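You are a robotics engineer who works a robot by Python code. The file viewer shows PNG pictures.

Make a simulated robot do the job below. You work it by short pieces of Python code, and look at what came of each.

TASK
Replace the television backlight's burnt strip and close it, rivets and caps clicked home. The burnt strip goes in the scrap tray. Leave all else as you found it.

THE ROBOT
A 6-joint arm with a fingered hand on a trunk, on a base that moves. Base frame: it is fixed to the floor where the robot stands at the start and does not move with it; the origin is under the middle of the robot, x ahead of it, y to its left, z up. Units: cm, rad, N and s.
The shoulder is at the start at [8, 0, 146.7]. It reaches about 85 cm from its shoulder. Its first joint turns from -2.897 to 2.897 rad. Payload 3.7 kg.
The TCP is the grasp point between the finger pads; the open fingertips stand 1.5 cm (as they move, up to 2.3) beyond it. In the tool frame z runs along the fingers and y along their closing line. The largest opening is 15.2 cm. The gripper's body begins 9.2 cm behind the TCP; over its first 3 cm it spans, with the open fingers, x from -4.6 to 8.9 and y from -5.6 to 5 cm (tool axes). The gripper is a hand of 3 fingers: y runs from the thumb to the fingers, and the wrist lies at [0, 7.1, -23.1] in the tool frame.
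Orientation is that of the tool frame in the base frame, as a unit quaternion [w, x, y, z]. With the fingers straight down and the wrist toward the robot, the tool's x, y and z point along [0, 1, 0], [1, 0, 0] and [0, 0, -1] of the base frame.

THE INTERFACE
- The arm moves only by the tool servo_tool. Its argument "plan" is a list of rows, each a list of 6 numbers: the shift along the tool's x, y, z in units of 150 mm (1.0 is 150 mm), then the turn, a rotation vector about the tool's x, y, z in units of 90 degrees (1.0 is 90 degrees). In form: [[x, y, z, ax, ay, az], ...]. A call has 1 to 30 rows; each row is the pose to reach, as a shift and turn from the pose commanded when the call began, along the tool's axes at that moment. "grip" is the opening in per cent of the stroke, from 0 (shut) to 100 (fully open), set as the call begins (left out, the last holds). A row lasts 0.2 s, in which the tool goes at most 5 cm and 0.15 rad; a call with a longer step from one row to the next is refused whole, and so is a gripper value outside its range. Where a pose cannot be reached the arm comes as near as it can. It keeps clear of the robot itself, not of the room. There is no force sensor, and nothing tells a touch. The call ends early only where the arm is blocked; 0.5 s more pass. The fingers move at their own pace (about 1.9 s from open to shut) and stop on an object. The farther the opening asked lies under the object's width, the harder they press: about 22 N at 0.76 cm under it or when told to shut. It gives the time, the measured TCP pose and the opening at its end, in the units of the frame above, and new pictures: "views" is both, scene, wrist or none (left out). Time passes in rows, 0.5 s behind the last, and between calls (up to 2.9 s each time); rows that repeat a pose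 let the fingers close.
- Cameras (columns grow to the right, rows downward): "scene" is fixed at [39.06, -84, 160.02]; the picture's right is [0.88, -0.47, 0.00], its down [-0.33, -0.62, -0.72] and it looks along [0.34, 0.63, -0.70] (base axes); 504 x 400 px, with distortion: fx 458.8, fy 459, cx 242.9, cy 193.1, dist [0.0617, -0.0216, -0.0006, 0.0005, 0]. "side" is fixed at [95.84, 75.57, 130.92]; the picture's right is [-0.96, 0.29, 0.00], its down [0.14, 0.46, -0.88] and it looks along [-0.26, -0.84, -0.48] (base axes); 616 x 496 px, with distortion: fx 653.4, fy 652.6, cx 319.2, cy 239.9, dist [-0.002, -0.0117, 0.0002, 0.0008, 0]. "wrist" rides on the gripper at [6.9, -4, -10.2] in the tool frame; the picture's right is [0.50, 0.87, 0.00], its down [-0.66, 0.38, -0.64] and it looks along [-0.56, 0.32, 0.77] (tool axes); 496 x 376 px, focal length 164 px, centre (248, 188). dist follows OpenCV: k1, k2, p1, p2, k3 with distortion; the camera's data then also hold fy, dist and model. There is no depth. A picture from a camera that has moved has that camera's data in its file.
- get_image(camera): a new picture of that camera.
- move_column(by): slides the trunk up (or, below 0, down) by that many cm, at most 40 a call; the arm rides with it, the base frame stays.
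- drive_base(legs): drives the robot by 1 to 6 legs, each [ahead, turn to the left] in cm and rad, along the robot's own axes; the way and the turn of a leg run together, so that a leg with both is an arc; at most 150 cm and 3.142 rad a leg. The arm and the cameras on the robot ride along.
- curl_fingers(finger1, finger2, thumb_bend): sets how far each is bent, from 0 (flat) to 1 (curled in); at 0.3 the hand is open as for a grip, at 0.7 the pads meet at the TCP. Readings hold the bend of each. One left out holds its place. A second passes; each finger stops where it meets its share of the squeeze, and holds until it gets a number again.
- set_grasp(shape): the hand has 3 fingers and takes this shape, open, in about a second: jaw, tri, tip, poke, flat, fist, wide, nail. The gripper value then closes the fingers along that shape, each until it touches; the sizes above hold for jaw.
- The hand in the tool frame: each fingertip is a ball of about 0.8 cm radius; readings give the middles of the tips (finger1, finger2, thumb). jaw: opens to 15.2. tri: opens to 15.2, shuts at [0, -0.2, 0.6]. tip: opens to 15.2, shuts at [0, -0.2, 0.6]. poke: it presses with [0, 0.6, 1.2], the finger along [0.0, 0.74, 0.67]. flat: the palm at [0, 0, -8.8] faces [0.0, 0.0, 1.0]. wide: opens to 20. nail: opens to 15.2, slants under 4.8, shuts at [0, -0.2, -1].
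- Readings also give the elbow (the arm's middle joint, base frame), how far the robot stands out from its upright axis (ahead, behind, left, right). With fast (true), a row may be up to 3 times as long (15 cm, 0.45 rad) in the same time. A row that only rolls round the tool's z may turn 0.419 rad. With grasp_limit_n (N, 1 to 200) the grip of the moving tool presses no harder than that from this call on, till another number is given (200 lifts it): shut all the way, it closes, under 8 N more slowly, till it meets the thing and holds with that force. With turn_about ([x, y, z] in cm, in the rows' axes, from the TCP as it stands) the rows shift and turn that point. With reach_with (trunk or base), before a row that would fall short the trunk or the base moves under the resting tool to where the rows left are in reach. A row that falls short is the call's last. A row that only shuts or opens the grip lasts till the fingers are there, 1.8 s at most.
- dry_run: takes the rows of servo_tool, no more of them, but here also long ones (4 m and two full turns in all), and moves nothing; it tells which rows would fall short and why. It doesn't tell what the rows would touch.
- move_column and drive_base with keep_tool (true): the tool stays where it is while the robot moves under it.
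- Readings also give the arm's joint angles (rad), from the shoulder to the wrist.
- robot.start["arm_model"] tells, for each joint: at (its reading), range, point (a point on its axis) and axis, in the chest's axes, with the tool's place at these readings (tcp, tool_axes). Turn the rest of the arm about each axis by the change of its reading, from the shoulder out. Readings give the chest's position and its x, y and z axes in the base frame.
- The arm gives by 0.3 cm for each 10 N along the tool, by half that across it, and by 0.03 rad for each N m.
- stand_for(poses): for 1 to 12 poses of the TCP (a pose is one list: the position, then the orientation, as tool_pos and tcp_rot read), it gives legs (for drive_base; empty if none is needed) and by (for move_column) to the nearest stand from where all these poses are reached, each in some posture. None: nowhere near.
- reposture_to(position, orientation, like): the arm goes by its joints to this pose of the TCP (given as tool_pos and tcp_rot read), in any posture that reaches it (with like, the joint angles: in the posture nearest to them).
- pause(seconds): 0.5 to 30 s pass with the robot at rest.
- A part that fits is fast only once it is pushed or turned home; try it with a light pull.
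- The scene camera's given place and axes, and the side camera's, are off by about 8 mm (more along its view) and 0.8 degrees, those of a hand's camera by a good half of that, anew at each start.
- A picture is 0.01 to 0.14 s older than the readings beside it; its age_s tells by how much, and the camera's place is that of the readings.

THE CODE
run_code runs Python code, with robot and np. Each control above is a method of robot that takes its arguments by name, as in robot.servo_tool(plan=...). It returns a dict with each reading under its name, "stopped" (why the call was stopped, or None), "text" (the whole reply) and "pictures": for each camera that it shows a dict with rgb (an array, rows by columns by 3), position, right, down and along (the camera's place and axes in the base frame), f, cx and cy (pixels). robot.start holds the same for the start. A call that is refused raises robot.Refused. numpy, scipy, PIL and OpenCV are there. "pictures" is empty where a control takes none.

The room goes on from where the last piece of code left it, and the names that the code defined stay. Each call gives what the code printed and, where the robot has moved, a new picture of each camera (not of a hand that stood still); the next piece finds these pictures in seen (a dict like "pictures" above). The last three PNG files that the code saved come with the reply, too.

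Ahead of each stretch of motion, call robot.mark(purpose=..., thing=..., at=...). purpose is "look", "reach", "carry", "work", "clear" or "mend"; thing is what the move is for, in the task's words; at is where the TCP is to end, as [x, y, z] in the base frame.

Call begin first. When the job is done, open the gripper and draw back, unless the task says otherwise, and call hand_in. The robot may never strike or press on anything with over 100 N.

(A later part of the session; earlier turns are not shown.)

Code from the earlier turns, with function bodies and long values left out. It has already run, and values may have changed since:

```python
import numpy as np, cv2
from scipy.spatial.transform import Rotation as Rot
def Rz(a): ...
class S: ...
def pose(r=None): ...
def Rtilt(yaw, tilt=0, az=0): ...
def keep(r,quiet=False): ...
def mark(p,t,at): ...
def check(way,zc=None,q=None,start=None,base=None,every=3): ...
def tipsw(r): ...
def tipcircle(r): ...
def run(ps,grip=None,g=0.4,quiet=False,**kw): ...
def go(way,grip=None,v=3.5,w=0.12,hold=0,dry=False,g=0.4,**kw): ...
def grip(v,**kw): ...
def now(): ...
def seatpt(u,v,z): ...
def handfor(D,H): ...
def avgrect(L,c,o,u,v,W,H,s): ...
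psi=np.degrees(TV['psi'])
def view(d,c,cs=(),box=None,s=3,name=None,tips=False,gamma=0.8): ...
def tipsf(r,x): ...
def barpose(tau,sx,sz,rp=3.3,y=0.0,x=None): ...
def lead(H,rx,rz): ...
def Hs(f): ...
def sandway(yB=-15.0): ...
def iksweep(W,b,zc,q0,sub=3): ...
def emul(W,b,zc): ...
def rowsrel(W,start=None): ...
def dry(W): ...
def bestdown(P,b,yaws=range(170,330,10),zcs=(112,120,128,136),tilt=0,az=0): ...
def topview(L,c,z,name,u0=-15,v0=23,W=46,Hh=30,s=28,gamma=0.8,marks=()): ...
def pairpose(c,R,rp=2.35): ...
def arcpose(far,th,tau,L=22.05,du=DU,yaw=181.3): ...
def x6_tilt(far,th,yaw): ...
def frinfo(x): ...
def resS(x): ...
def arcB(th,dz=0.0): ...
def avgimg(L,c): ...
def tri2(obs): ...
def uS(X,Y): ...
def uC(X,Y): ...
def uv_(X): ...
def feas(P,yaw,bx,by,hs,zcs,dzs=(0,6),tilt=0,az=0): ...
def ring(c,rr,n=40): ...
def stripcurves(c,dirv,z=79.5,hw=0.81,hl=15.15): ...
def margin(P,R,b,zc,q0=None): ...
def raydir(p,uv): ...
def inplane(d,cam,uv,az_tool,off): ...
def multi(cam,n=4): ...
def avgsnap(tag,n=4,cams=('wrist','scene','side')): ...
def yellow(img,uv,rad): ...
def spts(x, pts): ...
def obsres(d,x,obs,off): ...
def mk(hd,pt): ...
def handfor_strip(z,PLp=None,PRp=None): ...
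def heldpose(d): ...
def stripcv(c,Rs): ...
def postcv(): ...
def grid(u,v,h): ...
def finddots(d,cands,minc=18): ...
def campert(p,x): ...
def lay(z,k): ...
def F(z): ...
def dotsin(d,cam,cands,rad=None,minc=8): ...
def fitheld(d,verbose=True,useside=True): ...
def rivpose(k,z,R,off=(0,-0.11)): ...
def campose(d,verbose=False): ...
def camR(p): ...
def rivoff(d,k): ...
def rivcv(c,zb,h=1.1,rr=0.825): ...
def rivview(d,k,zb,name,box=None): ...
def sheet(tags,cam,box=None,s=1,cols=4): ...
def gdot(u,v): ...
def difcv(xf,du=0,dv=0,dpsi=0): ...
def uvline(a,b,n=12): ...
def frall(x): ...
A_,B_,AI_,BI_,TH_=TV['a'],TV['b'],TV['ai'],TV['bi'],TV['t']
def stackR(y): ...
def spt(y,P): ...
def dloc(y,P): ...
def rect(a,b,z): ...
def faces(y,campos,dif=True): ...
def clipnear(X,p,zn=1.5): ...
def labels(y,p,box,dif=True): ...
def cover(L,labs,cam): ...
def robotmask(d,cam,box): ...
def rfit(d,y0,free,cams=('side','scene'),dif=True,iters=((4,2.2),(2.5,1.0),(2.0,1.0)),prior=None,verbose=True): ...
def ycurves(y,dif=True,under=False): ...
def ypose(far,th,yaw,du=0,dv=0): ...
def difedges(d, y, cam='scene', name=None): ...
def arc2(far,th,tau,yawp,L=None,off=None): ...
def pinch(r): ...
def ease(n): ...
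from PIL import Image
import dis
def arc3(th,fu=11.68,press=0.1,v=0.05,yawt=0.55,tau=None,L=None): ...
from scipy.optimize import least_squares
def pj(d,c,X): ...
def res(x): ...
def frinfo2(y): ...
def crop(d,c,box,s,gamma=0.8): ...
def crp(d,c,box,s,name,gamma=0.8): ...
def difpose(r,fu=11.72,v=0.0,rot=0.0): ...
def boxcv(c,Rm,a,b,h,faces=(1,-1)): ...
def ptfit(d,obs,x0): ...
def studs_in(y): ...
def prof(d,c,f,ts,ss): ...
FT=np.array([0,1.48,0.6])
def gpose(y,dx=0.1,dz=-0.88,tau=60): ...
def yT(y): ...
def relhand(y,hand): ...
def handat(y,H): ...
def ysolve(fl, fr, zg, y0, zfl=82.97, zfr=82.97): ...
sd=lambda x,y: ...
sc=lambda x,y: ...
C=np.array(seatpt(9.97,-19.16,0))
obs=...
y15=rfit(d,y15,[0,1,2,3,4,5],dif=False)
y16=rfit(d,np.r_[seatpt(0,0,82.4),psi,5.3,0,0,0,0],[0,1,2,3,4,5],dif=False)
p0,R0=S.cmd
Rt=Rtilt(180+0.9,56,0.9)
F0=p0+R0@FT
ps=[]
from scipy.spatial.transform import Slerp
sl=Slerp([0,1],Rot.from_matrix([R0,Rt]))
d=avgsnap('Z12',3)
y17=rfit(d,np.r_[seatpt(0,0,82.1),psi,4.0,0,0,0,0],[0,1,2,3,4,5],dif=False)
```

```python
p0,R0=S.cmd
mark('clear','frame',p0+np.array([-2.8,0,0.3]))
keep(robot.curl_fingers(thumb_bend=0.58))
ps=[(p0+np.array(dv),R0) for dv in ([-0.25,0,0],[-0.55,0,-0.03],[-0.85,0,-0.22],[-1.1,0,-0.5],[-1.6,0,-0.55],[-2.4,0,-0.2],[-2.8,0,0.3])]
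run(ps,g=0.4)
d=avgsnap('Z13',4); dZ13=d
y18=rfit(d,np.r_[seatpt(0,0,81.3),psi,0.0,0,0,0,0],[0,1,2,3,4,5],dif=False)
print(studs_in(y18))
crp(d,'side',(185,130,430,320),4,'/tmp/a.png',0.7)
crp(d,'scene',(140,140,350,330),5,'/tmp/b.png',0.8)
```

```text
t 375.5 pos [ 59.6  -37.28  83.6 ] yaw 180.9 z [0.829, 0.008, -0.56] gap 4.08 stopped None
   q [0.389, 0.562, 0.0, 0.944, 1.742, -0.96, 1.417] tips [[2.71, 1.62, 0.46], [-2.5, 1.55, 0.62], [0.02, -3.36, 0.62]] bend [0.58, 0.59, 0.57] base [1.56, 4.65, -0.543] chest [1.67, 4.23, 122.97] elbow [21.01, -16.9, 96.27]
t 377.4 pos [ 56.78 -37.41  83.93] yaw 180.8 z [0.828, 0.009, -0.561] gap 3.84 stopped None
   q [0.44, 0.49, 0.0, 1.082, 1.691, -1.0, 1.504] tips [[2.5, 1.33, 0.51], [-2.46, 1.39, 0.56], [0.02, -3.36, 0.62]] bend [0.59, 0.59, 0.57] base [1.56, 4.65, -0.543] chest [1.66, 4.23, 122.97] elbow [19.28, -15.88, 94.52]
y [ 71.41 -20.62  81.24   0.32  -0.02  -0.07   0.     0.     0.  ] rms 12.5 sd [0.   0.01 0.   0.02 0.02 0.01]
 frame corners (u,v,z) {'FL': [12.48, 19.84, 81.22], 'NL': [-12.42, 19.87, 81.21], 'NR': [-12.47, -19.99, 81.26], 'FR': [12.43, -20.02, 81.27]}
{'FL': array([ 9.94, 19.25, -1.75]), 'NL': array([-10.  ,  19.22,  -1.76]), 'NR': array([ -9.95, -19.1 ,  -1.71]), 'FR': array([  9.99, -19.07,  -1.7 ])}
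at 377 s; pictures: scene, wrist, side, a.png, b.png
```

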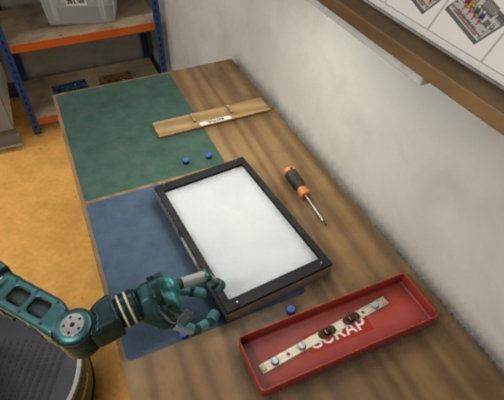

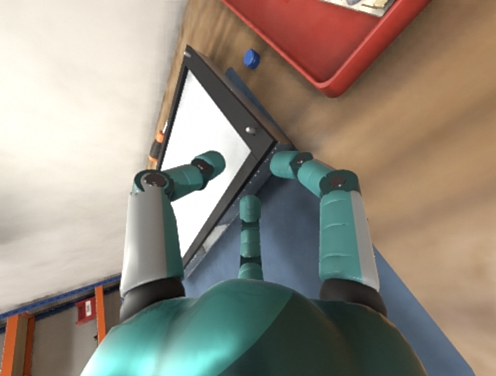

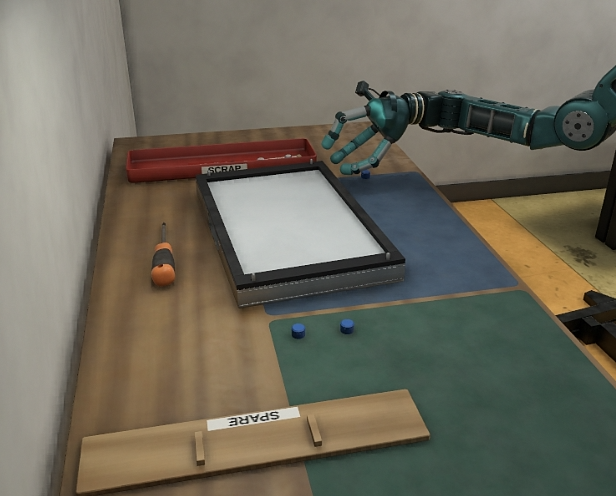

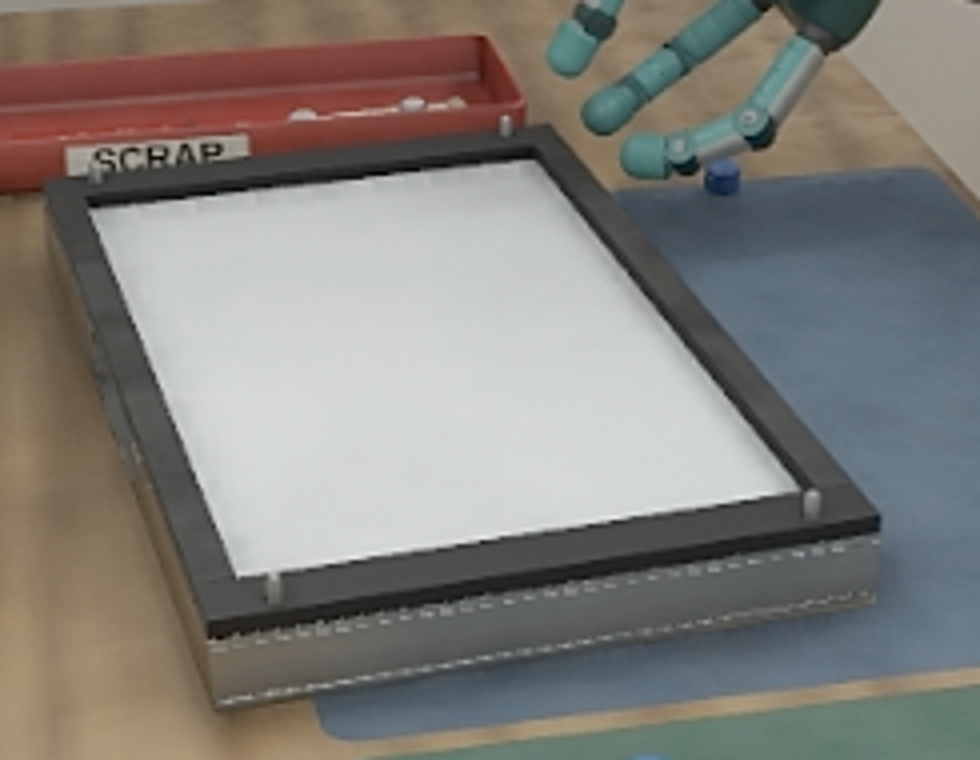

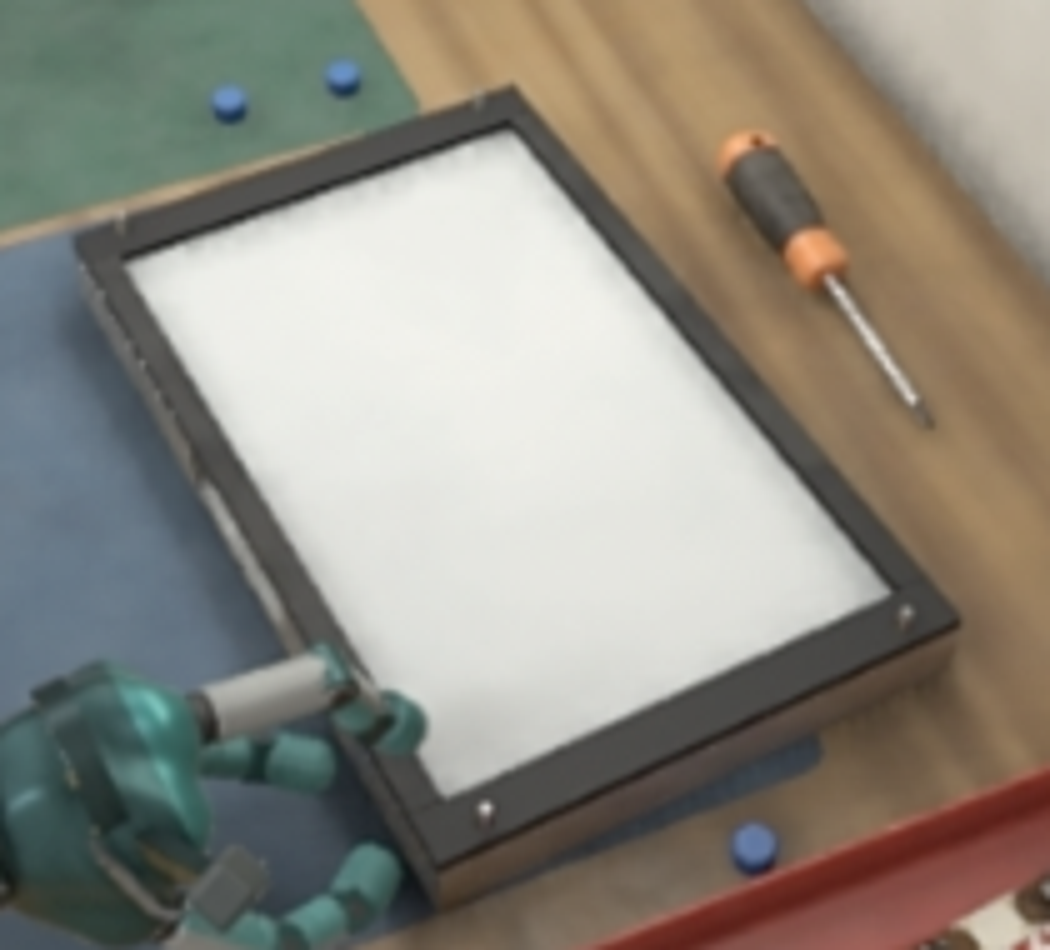

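```python
for i,e in enumerate(S.pics):
    r=e.get('r')
    if r is None: continue
    if r['time_s']<76 or 275<r['time_s']<333:
        P,R=pose(r)
        print(i,e.get('tag'),r['time_s'],P,'tilt %.1f'%np.degrees(np.arccos(-R[2,2])),'yaw %.0f'%(np.degrees(np.arctan2(R[1,0],R[0,0]))+270),r.get('shape'),r['finger_gap'],r['robot x, y, heading'],r['chest position'][2],np.round(r['joint angles'],2))
lastb=None
for r in S.log:
    b=r.get('robot x, y, heading')
    if b is None: continue
    if lastb is None or abs(b[0]-lastb[0])+abs(b[1]-lastb[1])+10*abs(b[2]-lastb[2])>0.5: print('base',r['time_s'],b,r['stopped'],r.get('stands out'))
    lastb=b
```

```text
0 start 0.0 [32.27 -5.97 79.82] tilt 0.1 yaw 360 jaw 15.18 [-0.11, -0.07, 0.007] 146.73 [ 0.19  0.12  0.    1.18 -0.13 -1.99 -0.2 ]
1 lift 1.7 [36.81 -4.98 87.06] tilt 24.8 yaw 360 jaw 5.89 [-0.11, -0.07, 0.007] 146.73 [ 0.19 -0.11  0.    1.76 -0.05 -1.91 -0.2 ]
2 station 10.3 [ 25.31 -41.26  87.02] tilt 24.7 yaw 308 jaw 3.68 [6.78, -8.85, -0.913] 146.73 [ 0.2  -0.11  0.    1.76 -0.05 -1.91 -0.21]
3 station 12.6 [ 25.86 -40.91  87.09] tilt 24.8 yaw 308 jaw 3.68 [6.89, -8.65, -0.902] 146.73 [ 0.2  -0.11  0.    1.76 -0.05 -1.91 -0.21]
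4 station 17.8 [ 46.78 -22.81  87.12] tilt 24.7 yaw 346 jaw 3.69 [12.3, -9.09, -0.238] 146.77 [ 0.19 -0.11  0.    1.76 -0.05 -1.91 -0.2 ]
5 mid 20.9 [ 55.35 -10.17  87.91] tilt 12.2 yaw 266 jaw 3.69 [12.3, -9.09, -0.238] 146.67 [-0.18  0.06  0.    1.6   0.54 -1.52  1.56]
6 aboveNL 23.4 [61.3  -1.61 88.47] tilt 0.5 yaw 212 jaw 3.69 [12.3, -9.09, -0.238] 146.67 [-0.4   0.18  0.    1.44  0.3  -0.99  2.66]
7 aboveNL2 27.8 [61.22 -1.7  88.42] tilt 0.5 yaw 212 jaw 3.69 [12.3, -9.09, -0.238] 119.93 [-0.4   0.49  0.    2.1   0.27 -1.92  2.92]
8 atNL 29.0 [61.49 -1.25 83.71] tilt 0.2 yaw 212 jaw 3.69 [12.3, -9.09, -0.238] 119.94 [-0.41  0.38  0.    2.03  0.25 -1.75  2.88]
9 gripNL 30.5 [61.36 -1.33 83.63] tilt 0.3 yaw 212 jaw 1.32 [12.3, -9.09, -0.238] 119.93 [-0.4   0.38  0.    2.04  0.26 -1.75  2.88]
10 pullNL 32.4 [61.35 -1.63 86.65] tilt 0.2 yaw 212 jaw 1.36 [12.3, -9.09, -0.238] 119.94 [-0.4   0.44  0.    2.08  0.26 -1.85  2.91]
11 parkNL 34.7 [70.9   8.29 79.92] tilt 0.2 yaw 220 jaw 1.38 [12.3, -9.09, -0.238] 119.94 [-0.56  0.63  0.    1.41  0.24 -1.38  2.8 ]
12 relNL 36.5 [70.87  8.46 79.79] tilt 0.2 yaw 220 jaw 3.36 [12.3, -9.09, -0.238] 119.94 [-0.56  0.63  0.    1.41  0.24 -1.37  2.8 ]
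13 aboveFL 38.5 [81.09 -1.44 86.26] tilt 0.2 yaw 205 jaw 3.34 [12.3, -9.09, -0.238] 119.94 [-0.36  0.94  0.    1.02  0.21 -1.3   2.84]
14 atFL 39.6 [81.36 -1.18 83.43] tilt 0.3 yaw 205 jaw 3.34 [12.3, -9.09, -0.238] 119.94 [-0.37  0.92  0.    0.95  0.21 -1.21  2.82]
15 gripFL 41.3 [81.49 -1.02 83.52] tilt 0.1 yaw 205 jaw 1.47 [12.3, -9.09, -0.238] 119.93 [-0.37  0.92  0.    0.95  0.21 -1.21  2.82]
16 pullFL 43.0 [81.4  -0.97 86.49] tilt 0.1 yaw 205 jaw 1.35 [12.3, -9.09, -0.238] 119.94 [-0.37  0.96  0.    1.    0.21 -1.28  2.84]
17 relFL 46.7 [77.84  7.97 79.8 ] tilt 0.2 yaw 214 jaw 3.41 [12.3, -9.09, -0.238] 119.94 [-0.52  0.84  0.    0.99  0.21 -1.16  2.82]
18 aboveFR 50.9 [ 81.43 -39.44  86.18] tilt 5.0 yaw 167 jaw 3.4 [12.3, -9.09, -0.238] 119.94 [ 0.22  1.14  0.    0.56  0.19 -0.93  2.86]
19 atFR 52.2 [ 81.63 -39.56  83.58] tilt 5.3 yaw 167 jaw 3.4 [12.3, -9.09, -0.238] 119.94 [ 0.22  1.16  0.    0.41  0.21 -0.8   2.82]
20 gripFR 53.7 [ 81.74 -39.67  83.62] tilt 5.3 yaw 167 jaw 1.7 [12.3, -9.09, -0.238] 119.93 [ 0.22  1.16  0.    0.4   0.21 -0.8   2.82]
21 pullFR 55.4 [ 81.68 -39.58  86.61] tilt 5.3 yaw 167 jaw 1.67 [12.3, -9.09, -0.238] 119.94 [ 0.22  1.14  0.    0.56  0.19 -0.94  2.86]
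22 parkFR 58.4 [ 50.99 -46.03  79.65] tilt 4.9 yaw 167 jaw 0.0 [12.3, -9.09, -0.238] 119.94 [ 0.73  0.39  0.    1.81  0.49 -1.56  2.55]
23 relFR 59.6 [ 50.99 -46.03  79.69] tilt 4.9 yaw 167 jaw 3.39 [12.3, -9.09, -0.238] 119.94 [ 0.73  0.39  0.    1.81  0.49 -1.56  2.55]
24 aboveNR 64.2 [ 61.64 -39.8   86.34] tilt 0.3 yaw 165 nail 3.37 [12.3, -9.09, -0.238] 119.94 [ 0.42  0.62  0.    1.71  0.25 -1.67  2.85]
25 atNR 65.7 [ 61.65 -39.83  82.25] tilt 0.4 yaw 165 nail 3.31 [12.3, -9.09, -0.238] 119.94 [ 0.42  0.55  0.    1.66  0.25 -1.55  2.83]
26 gripNR 67.2 [ 61.48 -39.78  82.36] tilt 0.4 yaw 165 nail 1.43 [12.3, -9.09, -0.238] 119.94 [ 0.42  0.55  0.    1.66  0.25 -1.55  2.83]
27 NRdown 67.9 [ 61.6  -39.86  82.32] tilt 0.3 yaw 165 nail 1.48 [12.29, -9.09, -0.238] 119.86 [ 0.42  0.55  0.    1.66  0.25 -1.54  2.83]
28 NRpull1 68.9 [ 61.53 -39.84  82.45] tilt 0.3 yaw 165 nail 1.25 [12.3, -9.09, -0.239] 119.95 [ 0.42  0.55  0.    1.67  0.25 -1.56  2.83]
29 NRpull2 70.2 [ 61.64 -39.97  83.21] tilt 0.4 yaw 165 nail 1.23 [12.3, -9.09, -0.238] 119.96 [ 0.42  0.56  0.    1.68  0.25 -1.57  2.83]
30 parkNR 72.7 [ 50.39 -38.88  78.67] tilt 0.3 yaw 165 nail 1.24 [12.3, -9.09, -0.238] 119.96 [ 0.59  0.27  0.    1.98  0.35 -1.64  2.71]
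31 relNR 74.0 [ 50.4  -38.89  78.69] tilt 0.3 yaw 165 nail 3.26 [12.3, -9.09, -0.238] 119.96 [ 0.59  0.27  0.    1.98  0.35 -1.64  2.71]
115 S0 276.7 [77.6  24.21 88.64] tilt 0.5 yaw 264 nail 3.72 [13.1, -2.8, 0.472] 121.83 [ 0.19  1.11  0.    0.67  0.64 -1.49  1.99]
116 S1 279.3 [76.91 25.2  81.11] tilt 0.1 yaw 265 nail 3.72 [13.11, -2.8, 0.47] 116.23 [ 0.18  1.1   0.    0.63  0.65 -1.45  1.96]
117 S2 281.8 [76.86 25.39 79.12] tilt 0.2 yaw 265 nail 2.14 [13.1, -2.8, 0.47] 116.23 [ 0.17  1.1   0.    0.54  0.65 -1.38  1.91]
118 S3 283.1 [76.66 25.38 85.51] tilt 0.2 yaw 266 nail 2.14 [13.1, -2.8, 0.47] 122.83 [ 0.17  1.11  0.    0.51  0.65 -1.37  1.9 ]
119 S3a 283.1 [76.66 25.38 85.51] tilt 0.2 yaw 266 nail 2.14 [13.1, -2.8, 0.47] 122.83 [ 0.17  1.11  0.    0.51  0.65 -1.37  1.9 ]
120 S4 287.5 [ 70.81 -10.8   81.68] tilt 0.4 yaw 181 nail 1.99 [13.11, -2.8, 0.47] 122.83 [ 0.74  0.52  0.    1.55  0.18 -1.4   2.89]
121 S5 288.4 [ 70.64 -10.73  80.23] tilt 0.3 yaw 181 nail 1.99 [13.11, -2.8, 0.47] 122.83 [ 0.74  0.5   0.    1.53  0.18 -1.36  2.89]
122 S6 289.5 [ 70.62 -10.68  79.23] tilt 0.3 yaw 181 nail 1.99 [13.11, -2.8, 0.47] 122.83 [ 0.74  0.49  0.    1.51  0.18 -1.32  2.88]
123 S7 291.7 [ 70.62 -10.77  81.88] tilt 0.5 yaw 181 nail 3.59 [13.11, -2.8, 0.47] 122.83 [ 0.74  0.52  0.    1.56  0.18 -1.4   2.9 ]
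124 K2a 294.4 [64.72 13.5  81.23] tilt 0.1 yaw 235 nail 3.16 [13.11, -2.8, 0.47] 122.83 [ 0.31  0.41  0.    1.73  0.47 -1.61  2.5 ]
125 K2b 296.9 [64.62 13.62 78.68] tilt 0.0 yaw 235 nail 1.34 [13.1, -2.8, 0.47] 122.83 [ 0.3   0.38  0.    1.68  0.48 -1.53  2.46]
126 RL0 300.4 [ 71.18 -11.61  81.71] tilt 0.3 yaw 182 nail 1.27 [13.11, -2.8, 0.47] 122.83 [ 0.76  0.55  0.    1.51  0.2  -1.39  2.85]
127 RL0b 300.4 [ 71.18 -11.61  81.71] tilt 0.3 yaw 182 nail 1.27 [13.11, -2.8, 0.47] 122.83 [ 0.76  0.55  0.    1.51  0.2  -1.39  2.85]
128 RL1 302.5 [ 71.21 -11.53  79.93] tilt 0.4 yaw 182 nail 1.29 [13.1, -2.8, 0.47] 122.81 [ 0.76  0.53  0.    1.47  0.21 -1.33  2.84]
129 RL2 304.6 [ 71.22 -11.5   81.77] tilt 0.3 yaw 182 nail 0.04 [13.11, -2.8, 0.47] 122.82 [ 0.76  0.55  0.    1.51  0.2  -1.4   2.86]
130 K1a 307.3 [63.93  8.09 81.2 ] tilt 0.3 yaw 235 nail 2.99 [13.11, -2.8, 0.47] 122.82 [ 0.44  0.38  0.    1.79  0.55 -1.68  2.42]
131 RR0 313.6 [ 71.47 -29.77  81.52] tilt 0.0 yaw 182 nail 1.16 [13.1, -2.8, 0.47] 122.82 [ 1.09  0.82  0.    0.98  0.42 -1.24  2.47]
132 RR1 315.5 [ 71.41 -29.45  80.03] tilt 0.5 yaw 182 nail 1.25 [13.11, -2.8, 0.47] 122.87 [ 1.09  0.81  0.    0.93  0.43 -1.18  2.44]
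133 RR2 318.0 [ 71.3  -29.55  84.52] tilt 0.1 yaw 182 nail 0.0 [13.11, -2.8, 0.47] 122.92 [ 1.09  0.83  0.    1.07  0.41 -1.33  2.52]
134 F0 318.0 [ 71.3  -29.55  84.52] tilt 0.1 yaw 182 nail 0.0 [13.11, -2.8, 0.47] 122.92 [ 1.09  0.83  0.    1.07  0.41 -1.33  2.52]
135 F1 318.0 [ 71.3  -29.55  84.52] tilt 0.1 yaw 182 nail 0.0 [13.11, -2.8, 0.47] 122.92 [ 1.09  0.83  0.    1.07  0.41 -1.33  2.52]
base 1.7 [-0.11, -0.07, 0.007] None [40.2, 26.8, 30.4, 30.4]
base 10.3 [6.78, -8.85, -0.913] stopped in leg 2: the robot was blocked (the scanner: something stands in the base's way); the commanded pose is now the measured one [40.0, 26.8, 30.4, 30.4]
base 17.8 [12.3, -9.09, -0.238] None [40.0, 26.8, 30.4, 30.4]
base 107.3 [12.46, -9.22, 0.482] None [42.2, 26.8, 30.4, 43.0]
base 174.3 [1.67, 3.96, -0.081] None [35.6, 26.8, 30.4, 35.2]
base 207.8 [13.51, -2.93, -0.552] None [64.6, 26.8, 30.4, 30.4]
base 276.7 [13.1, -2.8, 0.472] None [80.3, 26.8, 30.4, 30.4]
base 328.8 [13.63, -2.63, -0.544] None [73.3, 26.8, 30.4, 30.4]
base 330.5 [1.56, 4.65, -0.543] None [73.1, 26.8, 30.4, 30.4]
at 377 s; pictures: none, as the robot has not moved
```

```python
dis.dis(margin) if False else None
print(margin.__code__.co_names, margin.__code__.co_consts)
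def best(P,b,zc,yaws,tilts=(0,),az=None):
    out=[]
    for t in tilts:
        for yw in yaws:
            a=np.degrees(np.arctan2(P[1]-b[1],P[0]-b[0])) if az is None else az
            m=margin(P,Rtilt(yw,t,a),b,zc); out.append((m,t,yw))
    return out
FRs=np.array([81.51,-39.63,81.7])
print(margin(FRs,Rtilt(167,5,-25),[12.3,-9.09,-0.238],120))
```

```text
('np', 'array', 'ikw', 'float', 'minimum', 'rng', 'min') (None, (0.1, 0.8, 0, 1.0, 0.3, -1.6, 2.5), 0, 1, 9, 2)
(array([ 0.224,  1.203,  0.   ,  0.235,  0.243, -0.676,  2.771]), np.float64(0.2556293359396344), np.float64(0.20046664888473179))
at 377 s; pictures: none, as the robot has not moved
```

```python
FRs=np.array([81.51,-39.63,81.9])
for b in ([13.4,-2.5,-0.543],[13.3,-6.0,-0.48],[13.3,-8.5,-0.43],[12.3,-9.1,-0.43]):
    az=np.degrees(np.arctan2(FRs[1]-b[1],FRs[0]-b[0]))
    for zc in (123,116,110,104):
        row=[]
        for t in (0,3,6):
            bb=None
            for yw in (160,165,170,175):
                q,e,m=margin(FRs,Rtilt(yw,t,az),b,zc)
                sc_=(e>0.05, -q[3] if e<=0.05 else e, )
                ok=abs(q[6])<2.95
                if ok and (bb is None or sc_<bb[0]): bb=(sc_,yw,q,e,m)
            row.append('t%d y%s e%.2f el%.2f j6 %.2f j2 %.2f'%(t,bb[1],bb[3],bb[2][3],bb[2][5],bb[2][1]) if bb else 't%d none'%t)
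        print(b,zc,' | '.join(row))
```

```text
[13.4, -2.5, -0.543] 123 t0 y160 e3.70 el0.24 j6 -0.66 j2 1.17 | t3 y160 e2.86 el0.24 j6 -0.61 j2 1.16 | t6 y160 e2.05 el0.24 j6 -0.57 j2 1.16
[13.4, -2.5, -0.543] 116 t0 y160 e2.32 el0.24 j6 -0.79 j2 1.29 | t3 y160 e1.43 el0.24 j6 -0.75 j2 1.28 | t6 y160 e0.55 el0.24 j6 -0.71 j2 1.27
[13.4, -2.5, -0.543] 110 t0 y160 e1.66 el0.24 j6 -0.90 j2 1.38 | t3 y160 e0.74 el0.24 j6 -0.86 j2 1.38 | t6 y160 e0.00 el0.40 j6 -0.91 j2 1.30
[13.4, -2.5, -0.543] 104 t0 y165 e1.59 el0.24 j6 -1.01 j2 1.48 | t3 y160 e0.54 el0.24 j6 -0.96 j2 1.48 | t6 y165 e0.00 el0.46 j6 -1.05 j2 1.37
[13.3, -6.0, -0.48] 123 t0 y165 e2.51 el0.24 j6 -0.69 j2 1.17 | t3 y160 e1.59 el0.24 j6 -0.63 j2 1.16 | t6 y160 e0.77 el0.24 j6 -0.58 j2 1.15
[13.3, -6.0, -0.48] 116 t0 y165 e1.14 el0.24 j6 -0.82 j2 1.29 | t3 y165 e0.24 el0.24 j6 -0.78 j2 1.28 | t6 y165 e0.00 el0.56 j6 -0.90 j2 1.13
[13.3, -6.0, -0.48] 110 t0 y165 e0.49 el0.24 j6 -0.93 j2 1.38 | t3 y165 e0.00 el0.51 j6 -1.03 j2 1.26 | t6 y165 e0.00 el0.71 j6 -1.09 j2 1.16
[13.3, -6.0, -0.48] 104 t0 y165 e0.33 el0.24 j6 -1.03 j2 1.48 | t3 y165 e0.00 el0.56 j6 -1.16 j2 1.34 | t6 y165 e0.00 el0.75 j6 -1.21 j2 1.25
[13.3, -8.5, -0.43] 123 t0 y165 e1.62 el0.24 j6 -0.69 j2 1.17 | t3 y165 e0.78 el0.24 j6 -0.65 j2 1.16 | t6 y165 e0.00 el0.32 j6 -0.65 j2 1.11
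[13.3, -8.5, -0.43] 116 t0 y165 e0.24 el0.24 j6 -0.83 j2 1.29 | t3 y165 e0.00 el0.56 j6 -0.96 j2 1.13 | t6 y165 e0.00 el0.74 j6 -0.99 j2 1.05
[13.3, -8.5, -0.43] 110 t0 y165 e0.00 el0.49 j6 -1.08 j2 1.27 | t3 y165 e0.00 el0.71 j6 -1.14 j2 1.17 | t6 y165 e0.00 el0.85 j6 -1.16 j2 1.10
[13.3, -8.5, -0.43] 104 t0 y170 e0.00 el0.51 j6 -1.20 j2 1.37 | t3 y170 e0.00 el0.72 j6 -1.26 j2 1.27 | t6 y170 e0.00 el0.87 j6 -1.29 j2 1.20
[12.3, -9.1, -0.43] 123 t0 y165 e2.14 el0.24 j6 -0.68 j2 1.17 | t3 y165 e1.30 el0.24 j6 -0.64 j2 1.16 | t6 y165 e0.48 el0.24 j6 -0.59 j2 1.15
[12.3, -9.1, -0.43] 116 t0 y165 e0.77 el0.24 j6 -0.82 j2 1.29 | t3 y165 e0.00 el0.38 j6 -0.86 j2 1.21 | t6 y165 e0.00 el0.64 j6 -0.94 j2 1.09
[12.3, -9.1, -0.43] 110 t0 y165 e0.12 el0.24 j6 -0.93 j2 1.38 | t3 y170 e0.00 el0.58 j6 -1.08 j2 1.23 | t6 y170 e0.00 el0.75 j6 -1.12 j2 1.14
[12.3, -9.1, -0.43] 104 t0 y170 e0.06 el0.24 j6 -1.05 j2 1.48 | t3 y170 e0.00 el0.62 j6 -1.21 j2 1.31 | t6 y170 e0.00 el0.79 j6 -1.24 j2 1.23
at 377 s; pictures: none, as the robot has not moved
```

```python
BS=[12.9,-8.7,-0.43]; ZC=116
T_={'NRcap':((50.4,-38.9,78.6),Rtilt(165)),'NRcap+':((52,-39,84.6),Rtilt(165)),'NRstud':((61.57,-39.77,81.7),Rtilt(165)),'NRstud+':((61.57,-39.77,85),Rtilt(165)),
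'FRcap':((71.47,-44.48,78.6),Rtilt(210,3,20)),'FRcap+':((71.47,-44.48,85),Rtilt(210,3,20)),'push':((74,-49.5,80.5),Rtilt(210,3,20)),'FRstud':((81.51,-39.63,81.7),Rtilt(165,3,-25)),
'FLcap':((77.7,7.6,78.6),Rtilt(212)),'FLstud':((81.25,-1.32,81.7),Rtilt(205)),'NLcap':((70.87,8.46,78.6),Rtilt(216)),'NLstud':((61.31,-1.45,81.7),Rtilt(210)),'NLstud+':((61.31,-1.45,85.5),Rtilt(210))}
for k,(P,R) in T_.items():
    q,e,m=margin(np.array(P),R,BS,ZC); print(k,np.round(q,2),'e %.2f m %.2f'%(e,m))
b0=S.r['robot x, y, heading']
def pre_drive(P,R,b1,b0):
    Rr=Rz(b0[2]-b1[2]); return np.array([b0[0],b0[1],0])+Rr@(np.array(P)-[b1[0],b1[1],0]),Rr@R
pd=pre_drive([51.5,-38.9,89.0],Rtilt(165),BS,b0); print(pd[0])
p0,R0=S.cmd
way=[(p0+np.array([-3,1,3.0]),Rtilt(178,48,0)),(np.array([43,-32.5,88.5]),Rtilt(168,22,-10)),pd]
check(way,every=2)
crp(S.pics[2],'wrist',(0,0,496,376),2,'/tmp/a.png'); crp(S.pics[2],'scene',(0,0,504,400),2,'/tmp/b.png'); crp(S.pics[2],'side',(0,0,616,496),2,'/tmp/c.png')
```

```text
NRcap [ 0.39  0.32  0.    2.08  0.35 -1.77  2.77] e 0.00 m 0.23
NRcap+ [ 0.36  0.47  0.    2.11  0.35 -1.94  2.85] e 0.00 m 0.07
NRstud [ 0.21  0.58  0.    1.74  0.24 -1.66  2.87] e 0.00 m 0.14
NRstud+ [ 0.21  0.64  0.    1.78  0.25 -1.75  2.89] e 0.00 m 0.11
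FRcap [ 0.26  1.01  0.    0.71  0.7  -1.44  1.93] e 0.00 m 0.57
FRcap+ [ 0.26  1.05  0.    0.87  0.69 -1.59  2.06] e 0.00 m 0.42
push [ 0.29  1.26  0.    0.24  0.74 -1.25  1.73] e 2.33 m 0.20
FRstud [ 0.01  1.16  0.    0.49  0.15 -0.92  2.91] e 0.00 m 0.09
FLcap [-0.73  0.86  0.    1.05  0.18 -1.23  2.88] e 0.00 m 0.12
FLstud [-0.57  0.93  0.    1.01  0.2  -1.27  2.85] e 0.00 m 0.15
NLcap [-0.78  0.66  0.    1.46  0.18 -1.44  2.9 ] e 0.00 m 0.10
NLstud [-0.63  0.41  0.    2.07  0.21 -1.81  2.94] e 0.00 m 0.06
NLstud+ [-0.63  0.5   0.    2.11  0.22 -1.93  2.97] e 0.00 m 0.03
[ 36.508 -29.71   89.   ]
0 [ 56.04  -37.165  84.676] 180 [ 0.444  0.466  1.18   1.604 -0.987  1.621] err 0.00 elbow [ 18.698 -15.304  94.062]
2 [ 51.572 -35.613  87.278] 175 [ 0.459  0.377  1.591  1.169 -1.063  2.146] err 0.00 elbow [ 17.032 -13.231  92.534]
4 [ 46.653 -33.826  87.979] 171 [ 0.457  0.33   1.859  0.856 -1.257  2.461] err 0.00 elbow [ 16.285 -12.011  91.833]
6 [ 42.112 -32.118  88.568] 167 [ 0.435  0.332  2.032  0.631 -1.502  2.656] err 0.00 elbow [ 16.582 -11.882  91.858]
8 [ 38.664 -30.636  88.834] 162 [ 0.39   0.372  2.1    0.45  -1.733  2.781] err 0.00 elbow [ 17.839 -12.493  92.456]
10 [ 36.508 -29.71   89.   ] 159 [ 0.362  0.398  2.118  0.347 -1.872  2.827] err 0.00 elbow [ 18.694 -12.849  92.882]
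at 377 s; pictures: a.png, b.png, c.png
```

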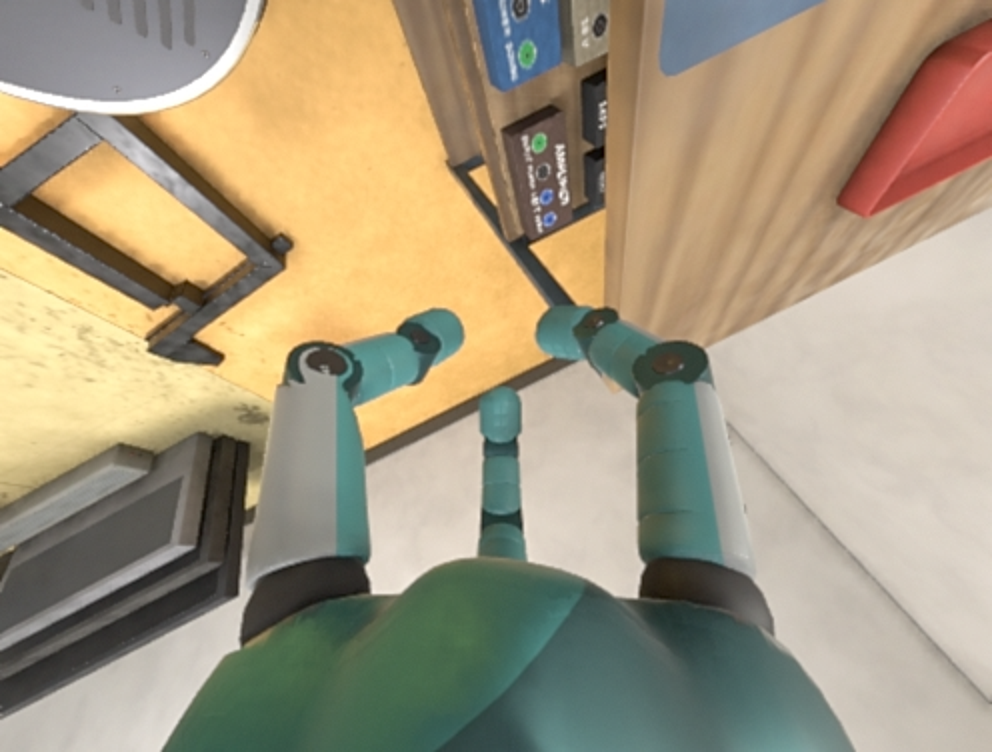

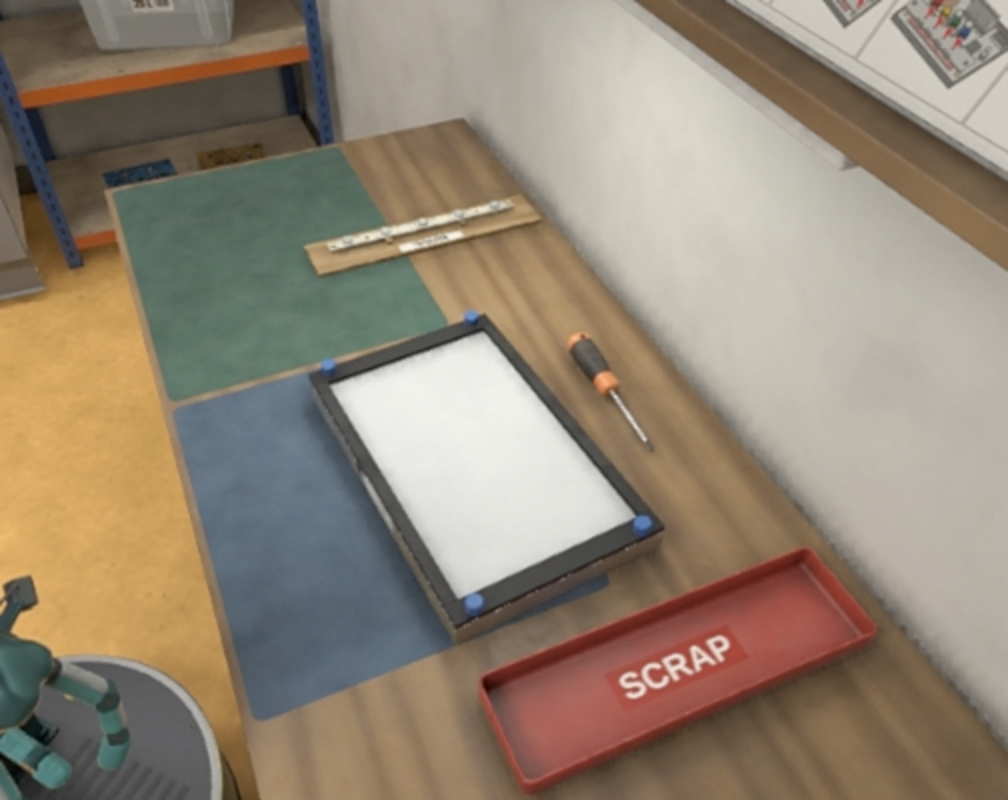

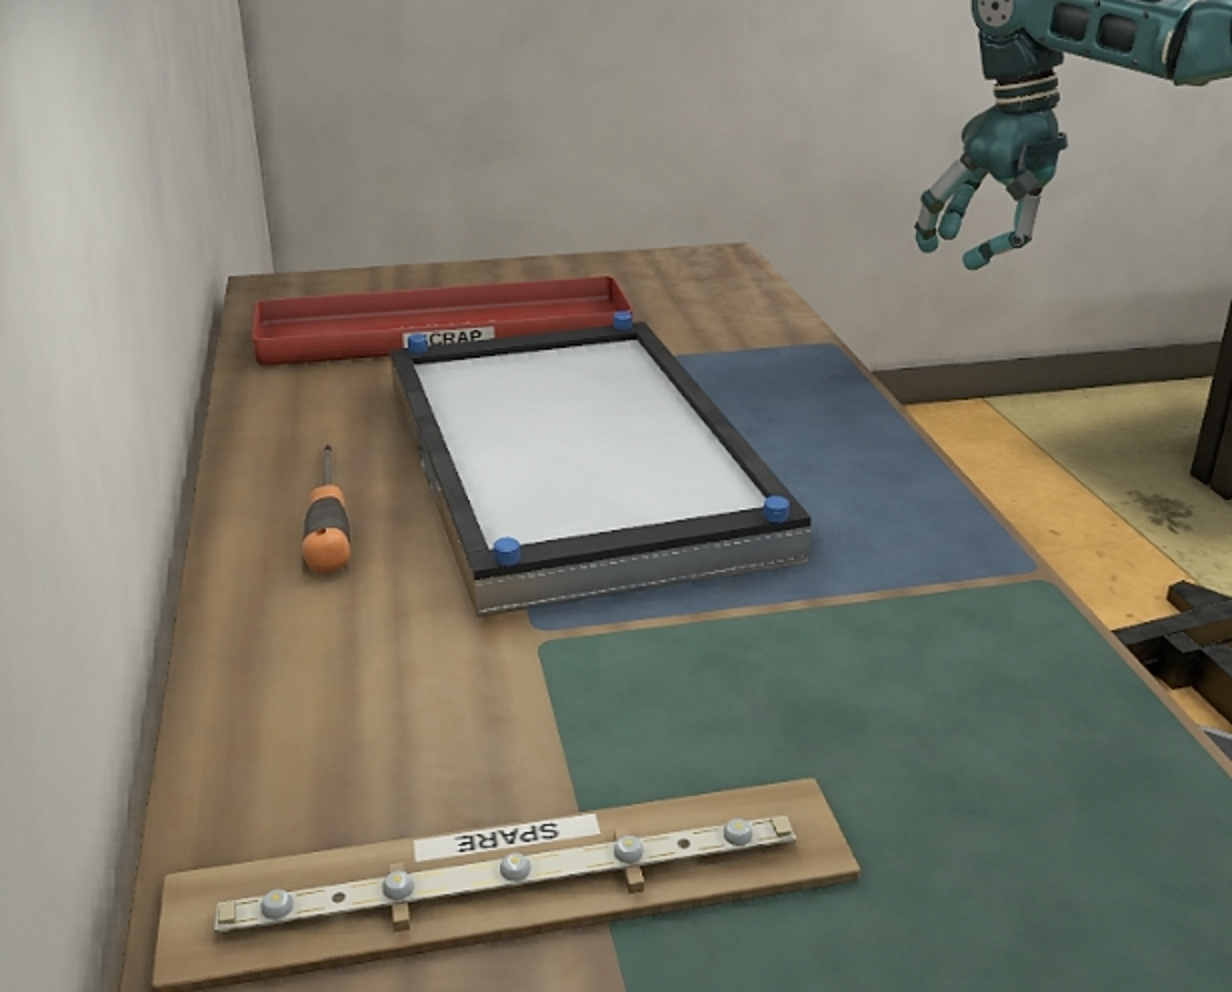

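```python
mark('reach','cap',[50.4,-38.9,78.6])
go(way,grip=21,g=0.6)
print(S.r['shape'],S.r['finger_gap'])
b0=S.r['robot x, y, heading']
dx,dy=BS[0]-b0[0],BS[1]-b0[1]; hd=np.arctan2(dy,dx)
legs=[[0,float(hd-b0[2])],[float(np.hypot(dx,dy)),0],[0,float(BS[2]-hd)]]; print(legs)
keep(robot.drive_base(legs=legs)); S.cmd=pose()
```

```text
t 380.0 pos [ 36.43 -29.69  89.05] yaw 158.6 z [-0.003, -0.002, -1.0] gap 3.01 stopped None
   q [0.363, 0.4, 0.0, 2.117, 0.347, -1.874, 2.822] tips [[2.15, 1.18, -1.05], [-1.96, 1.22, -1.03], [0.06, -2.44, -0.97]] bend [0.67, 0.67, 0.53] base [1.56, 4.65, -0.543] chest [1.65, 4.24, 122.97] elbow [18.82, -12.98, 92.86]
nail 3.01
[[0, -0.32362850552688016], [17.516223908137277, 0], [0, 0.4366285055268802]]
t 383.9 pos [ 51.04 -39.57  89.09] yaw 164.5 z [0.002, -0.003, -1.0] gap 3.01 stopped None
   q [0.365, 0.398, 0.0, 2.117, 0.351, -1.871, 2.822] tips [[2.15, 1.18, -1.05], [-1.96, 1.22, -1.03], [0.06, -2.44, -0.97]] bend [0.67, 0.67, 0.53] base [13.05, -9.28, -0.443] chest [13.06, -9.23, 122.87] elbow [31.45, -24.46, 93.07]
at 384 s; pictures: scene, wrist, side
```

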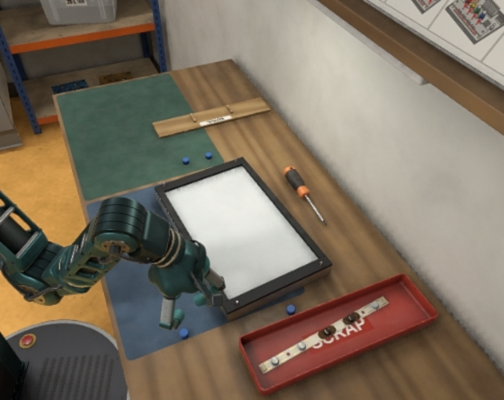

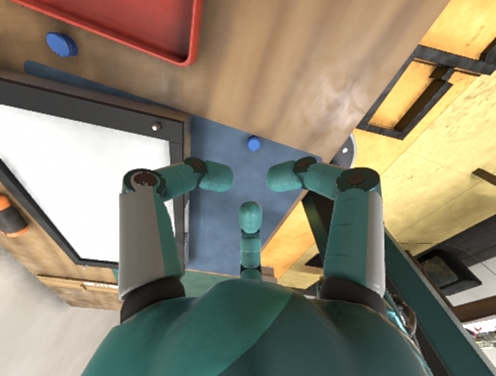

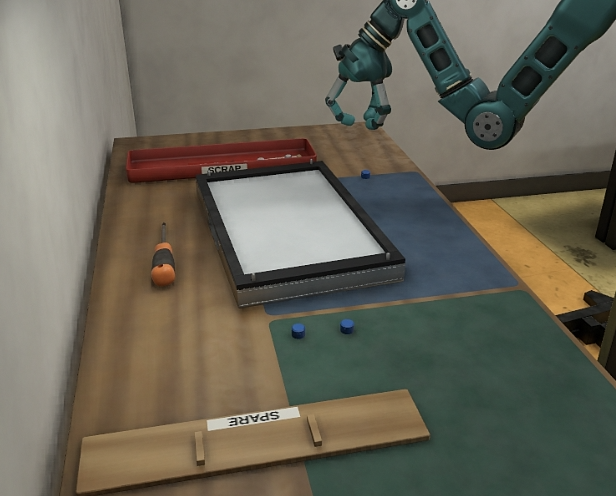

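```python
keep(robot.move_column(by=-5.9)); S.cmd=pose()
d=avgsnap('C0',3)
import cv2
def bluemask(d,c):
    im=np.asarray(d[c]['rgb'],float); R_,G_,B_c=im[...,0],im[...,1],im[...,2]
    return np.clip(((B_c-np.maximum(R_,G_))/(B_c+15)-0.27)/0.12,0,1)
def capcv(c,zb,h=1.28,rr=0.85,ax_=None):
    t=np.linspace(0,2*np.pi,41); return [np.c_[c[0]+rr*np.cos(t),c[1]+rr*np.sin(t),np.full(41,z)] for z in (zb,zb+h)]
def capbox(d,c,X,m=2.2):
    uv=pj(d,c,np.vstack(capcv(X,X[2]-0.6,2.5,m))); lo=np.floor(uv.min(0)).astype(int); hi=np.ceil(uv.max(0)).astype(int)
    return (lo[0],lo[1],hi[0],hi[1])
def capshow(d,X,cams=('wrist','side','scene'),extra=(),name='/tmp/cap.png',m=2.2,tips=False,size=520):
    ims=[]
    for c in cams:
        b=capbox(d,c,X,m); s=max(2,int(size/max(b[2]-b[0],b[3]-b[1])))
        view(d,c,capcv(X,X[2])+list(extra),b,s,'/tmp/_t.png',tips=tips); ims.append(Image.open('/tmp/_t.png').copy())
    W=sum(i.width for i in ims); Hh=max(i.height for i in ims); o=Image.new('RGB',(W,Hh)); x=0
    for i in ims: o.paste(i,(x,0)); x+=i.width
    o.save(name)
def capfit(d,X,cams=('wrist','side','scene'),zfix=True):
    out={}
    for c in cams:
        b=capbox(d,c,X,1.6); M=bluemask(d,c)[b[1]:b[3],b[0]:b[2]]
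        if M.sum()<3: continue
        yy,xx=np.mgrid[b[1]:b[3],b[0]:b[2]]; cen=np.array([(xx*M).sum(),(yy*M).sum()])/M.sum()
        def pc(x):
            uv=pj(d,c,np.vstack(capcv(x,X[2]))); h=cv2.convexHull(uv.astype(np.float32)); m=cv2.moments(h.astype(np.float32))
            P=h[:,0].astype(float); a=np.roll(P,-1,0); cr=P[:,0]*a[:,1]-a[:,0]*P[:,1]
            return ((P+a)*cr[:,None]).sum(0)/(3*cr.sum()),abs(cr.sum())/2
        s=least_squares(lambda x:pc(x)[0]-cen,np.array(X[:2],float),diff_step=1e-3)
        out[c]=np.round(np.r_[s.x,M.sum()/pc(s.x)[1]],2)
    return out
X=np.array([50.4,-38.9,78.25]); print(capfit(d,X)); capshow(d,X)
print('FR',capfit(d,np.array([71.47,-44.48,78.18]),('wrist','scene')))
print('NL',capfit(d,np.array([70.87,8.46,78.25]),('side','scene')),'FL',capfit(d,np.array([77.7,7.6,78.25]),('side','scene')))
```

```text
t 385.2 pos [ 51.11 -39.57  83.21] yaw 164.3 z [0.002, -0.003, -1.0] gap 3.01 stopped None
   q [0.365, 0.398, 0.0, 2.119, 0.351, -1.871, 2.822] tips [[2.15, 1.18, -1.05], [-1.96, 1.22, -1.03], [0.06, -2.44, -0.97]] bend [0.67, 0.67, 0.53] base [13.05, -9.28, -0.443] chest [13.11, -9.29, 117.13] elbow [31.87, -24.52, 87.18]
{'wrist': array([ 50.34, -38.9 ,   0.38]), 'side': array([ 50.73, -38.21,   0.4 ])}
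FR {}
NL {'side': array([70.96,  8.42,  0.33])} FL {'side': array([77.34,  7.48,  0.3 ])}
at 385 s; pictures: scene, wrist, side, _t.png, cap.png
```

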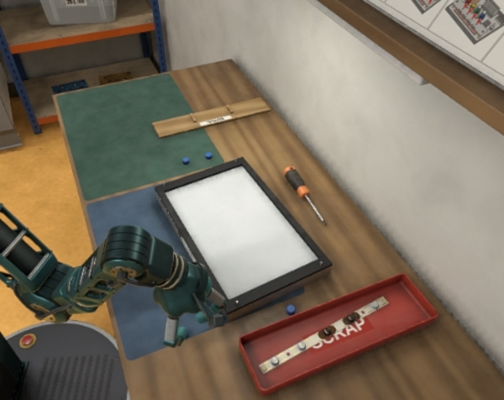

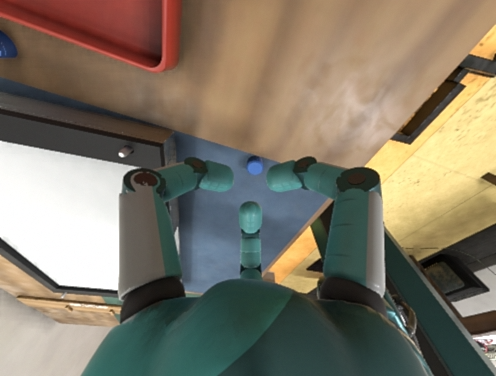

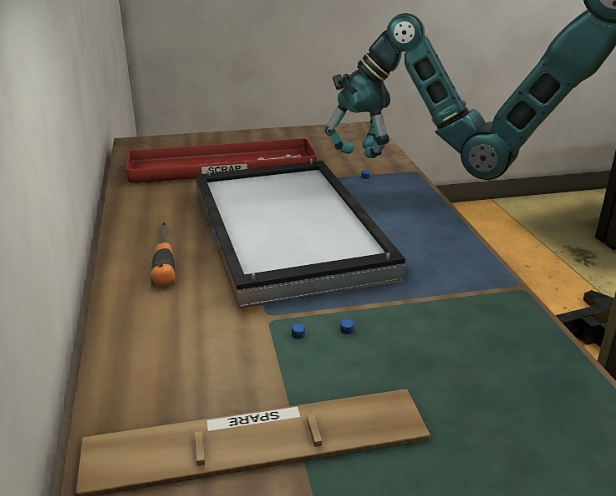

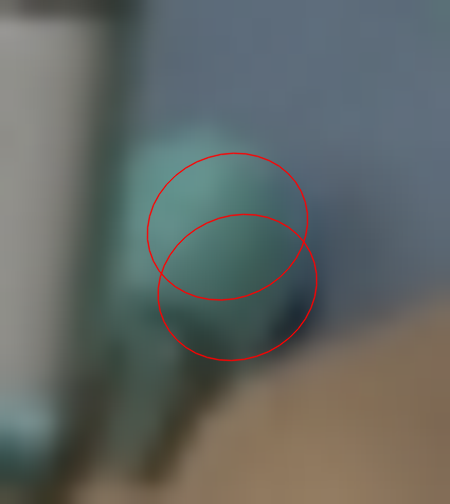

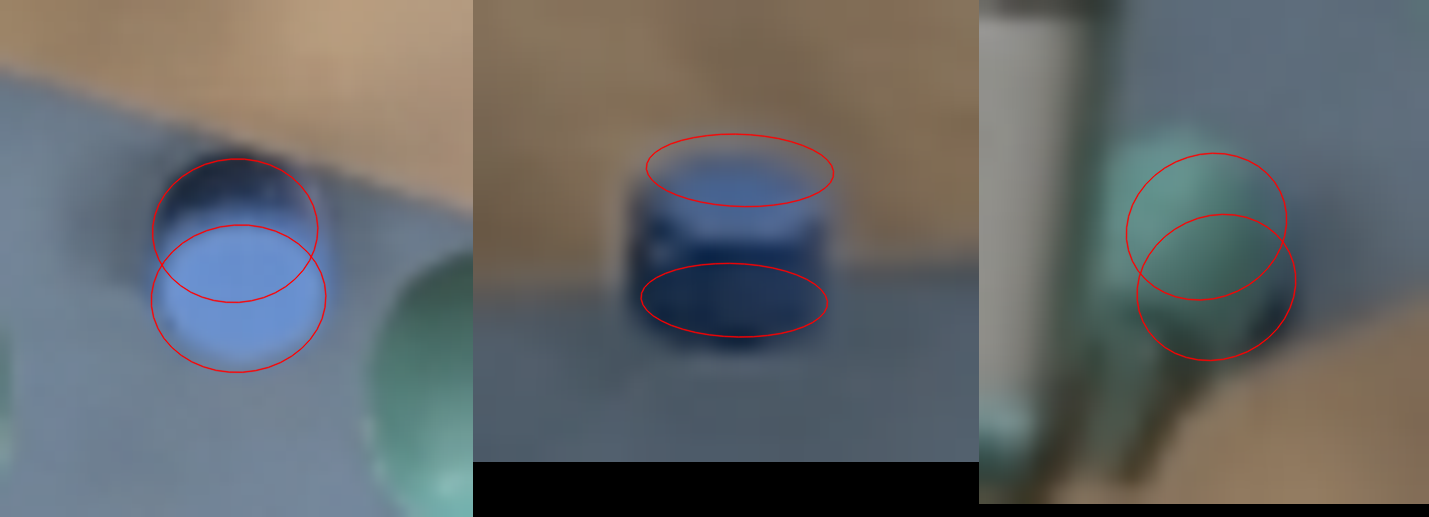

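```python
TC=np.array([0,-0.12,0])
def at(xy,z,R): return np.array([xy[0],xy[1],z])-R@TC,R
R=Rtilt(165); cap=(50.40,-38.88)
mark('reach','cap',at(cap,78.65,R)[0])
go([at(cap,81.0,R),at(cap,79.4,R),at(cap,78.65,R)],v=1.6,g=0.5)
grip(0,grasp_limit_n=15)
d=avgsnap('C1',3)
print(tipcircle(S.r))
capshow(d,np.array([*cap,78.15]),m=3.0)
```

```text
t 386.6 pos [ 50.2  -38.93  78.34] yaw 164.9 z [0.001, -0.002, -1.0] gap 3.01 stopped None
   q [0.368, 0.279, 0.0, 2.087, 0.346, -1.735, 2.763] tips [[2.15, 1.18, -1.05], [-1.96, 1.22, -1.03], [0.06, -2.44, -0.97]] bend [0.67, 0.67, 0.53] base [13.05, -9.28, -0.443] chest [13.12, -9.29, 117.13] elbow [28.9, -21.8, 85.11]
t 388.0 pos [ 50.27 -38.99  78.62] yaw 164.9 z [0.001, -0.004, -1.0] gap 1.38 stopped None
   q [0.368, 0.279, 0.0, 2.089, 0.347, -1.737, 2.763] tips [[1.32, 0.72, -1.03], [-1.23, 0.68, -0.97], [-0.02, -1.45, -1.04]] bend [0.72, 0.73, 0.59] base [13.05, -9.28, -0.443] chest [13.09, -9.28, 117.13] elbow [29.05, -22.03, 85.02]
   tip circle: tool [0.056 0.002 1.454] world [ 50.253 -39.039  79.634]
[ 50.253 -39.039  79.634]
at 388 s; pictures: scene, wrist, side, _t.png, cap.png
```

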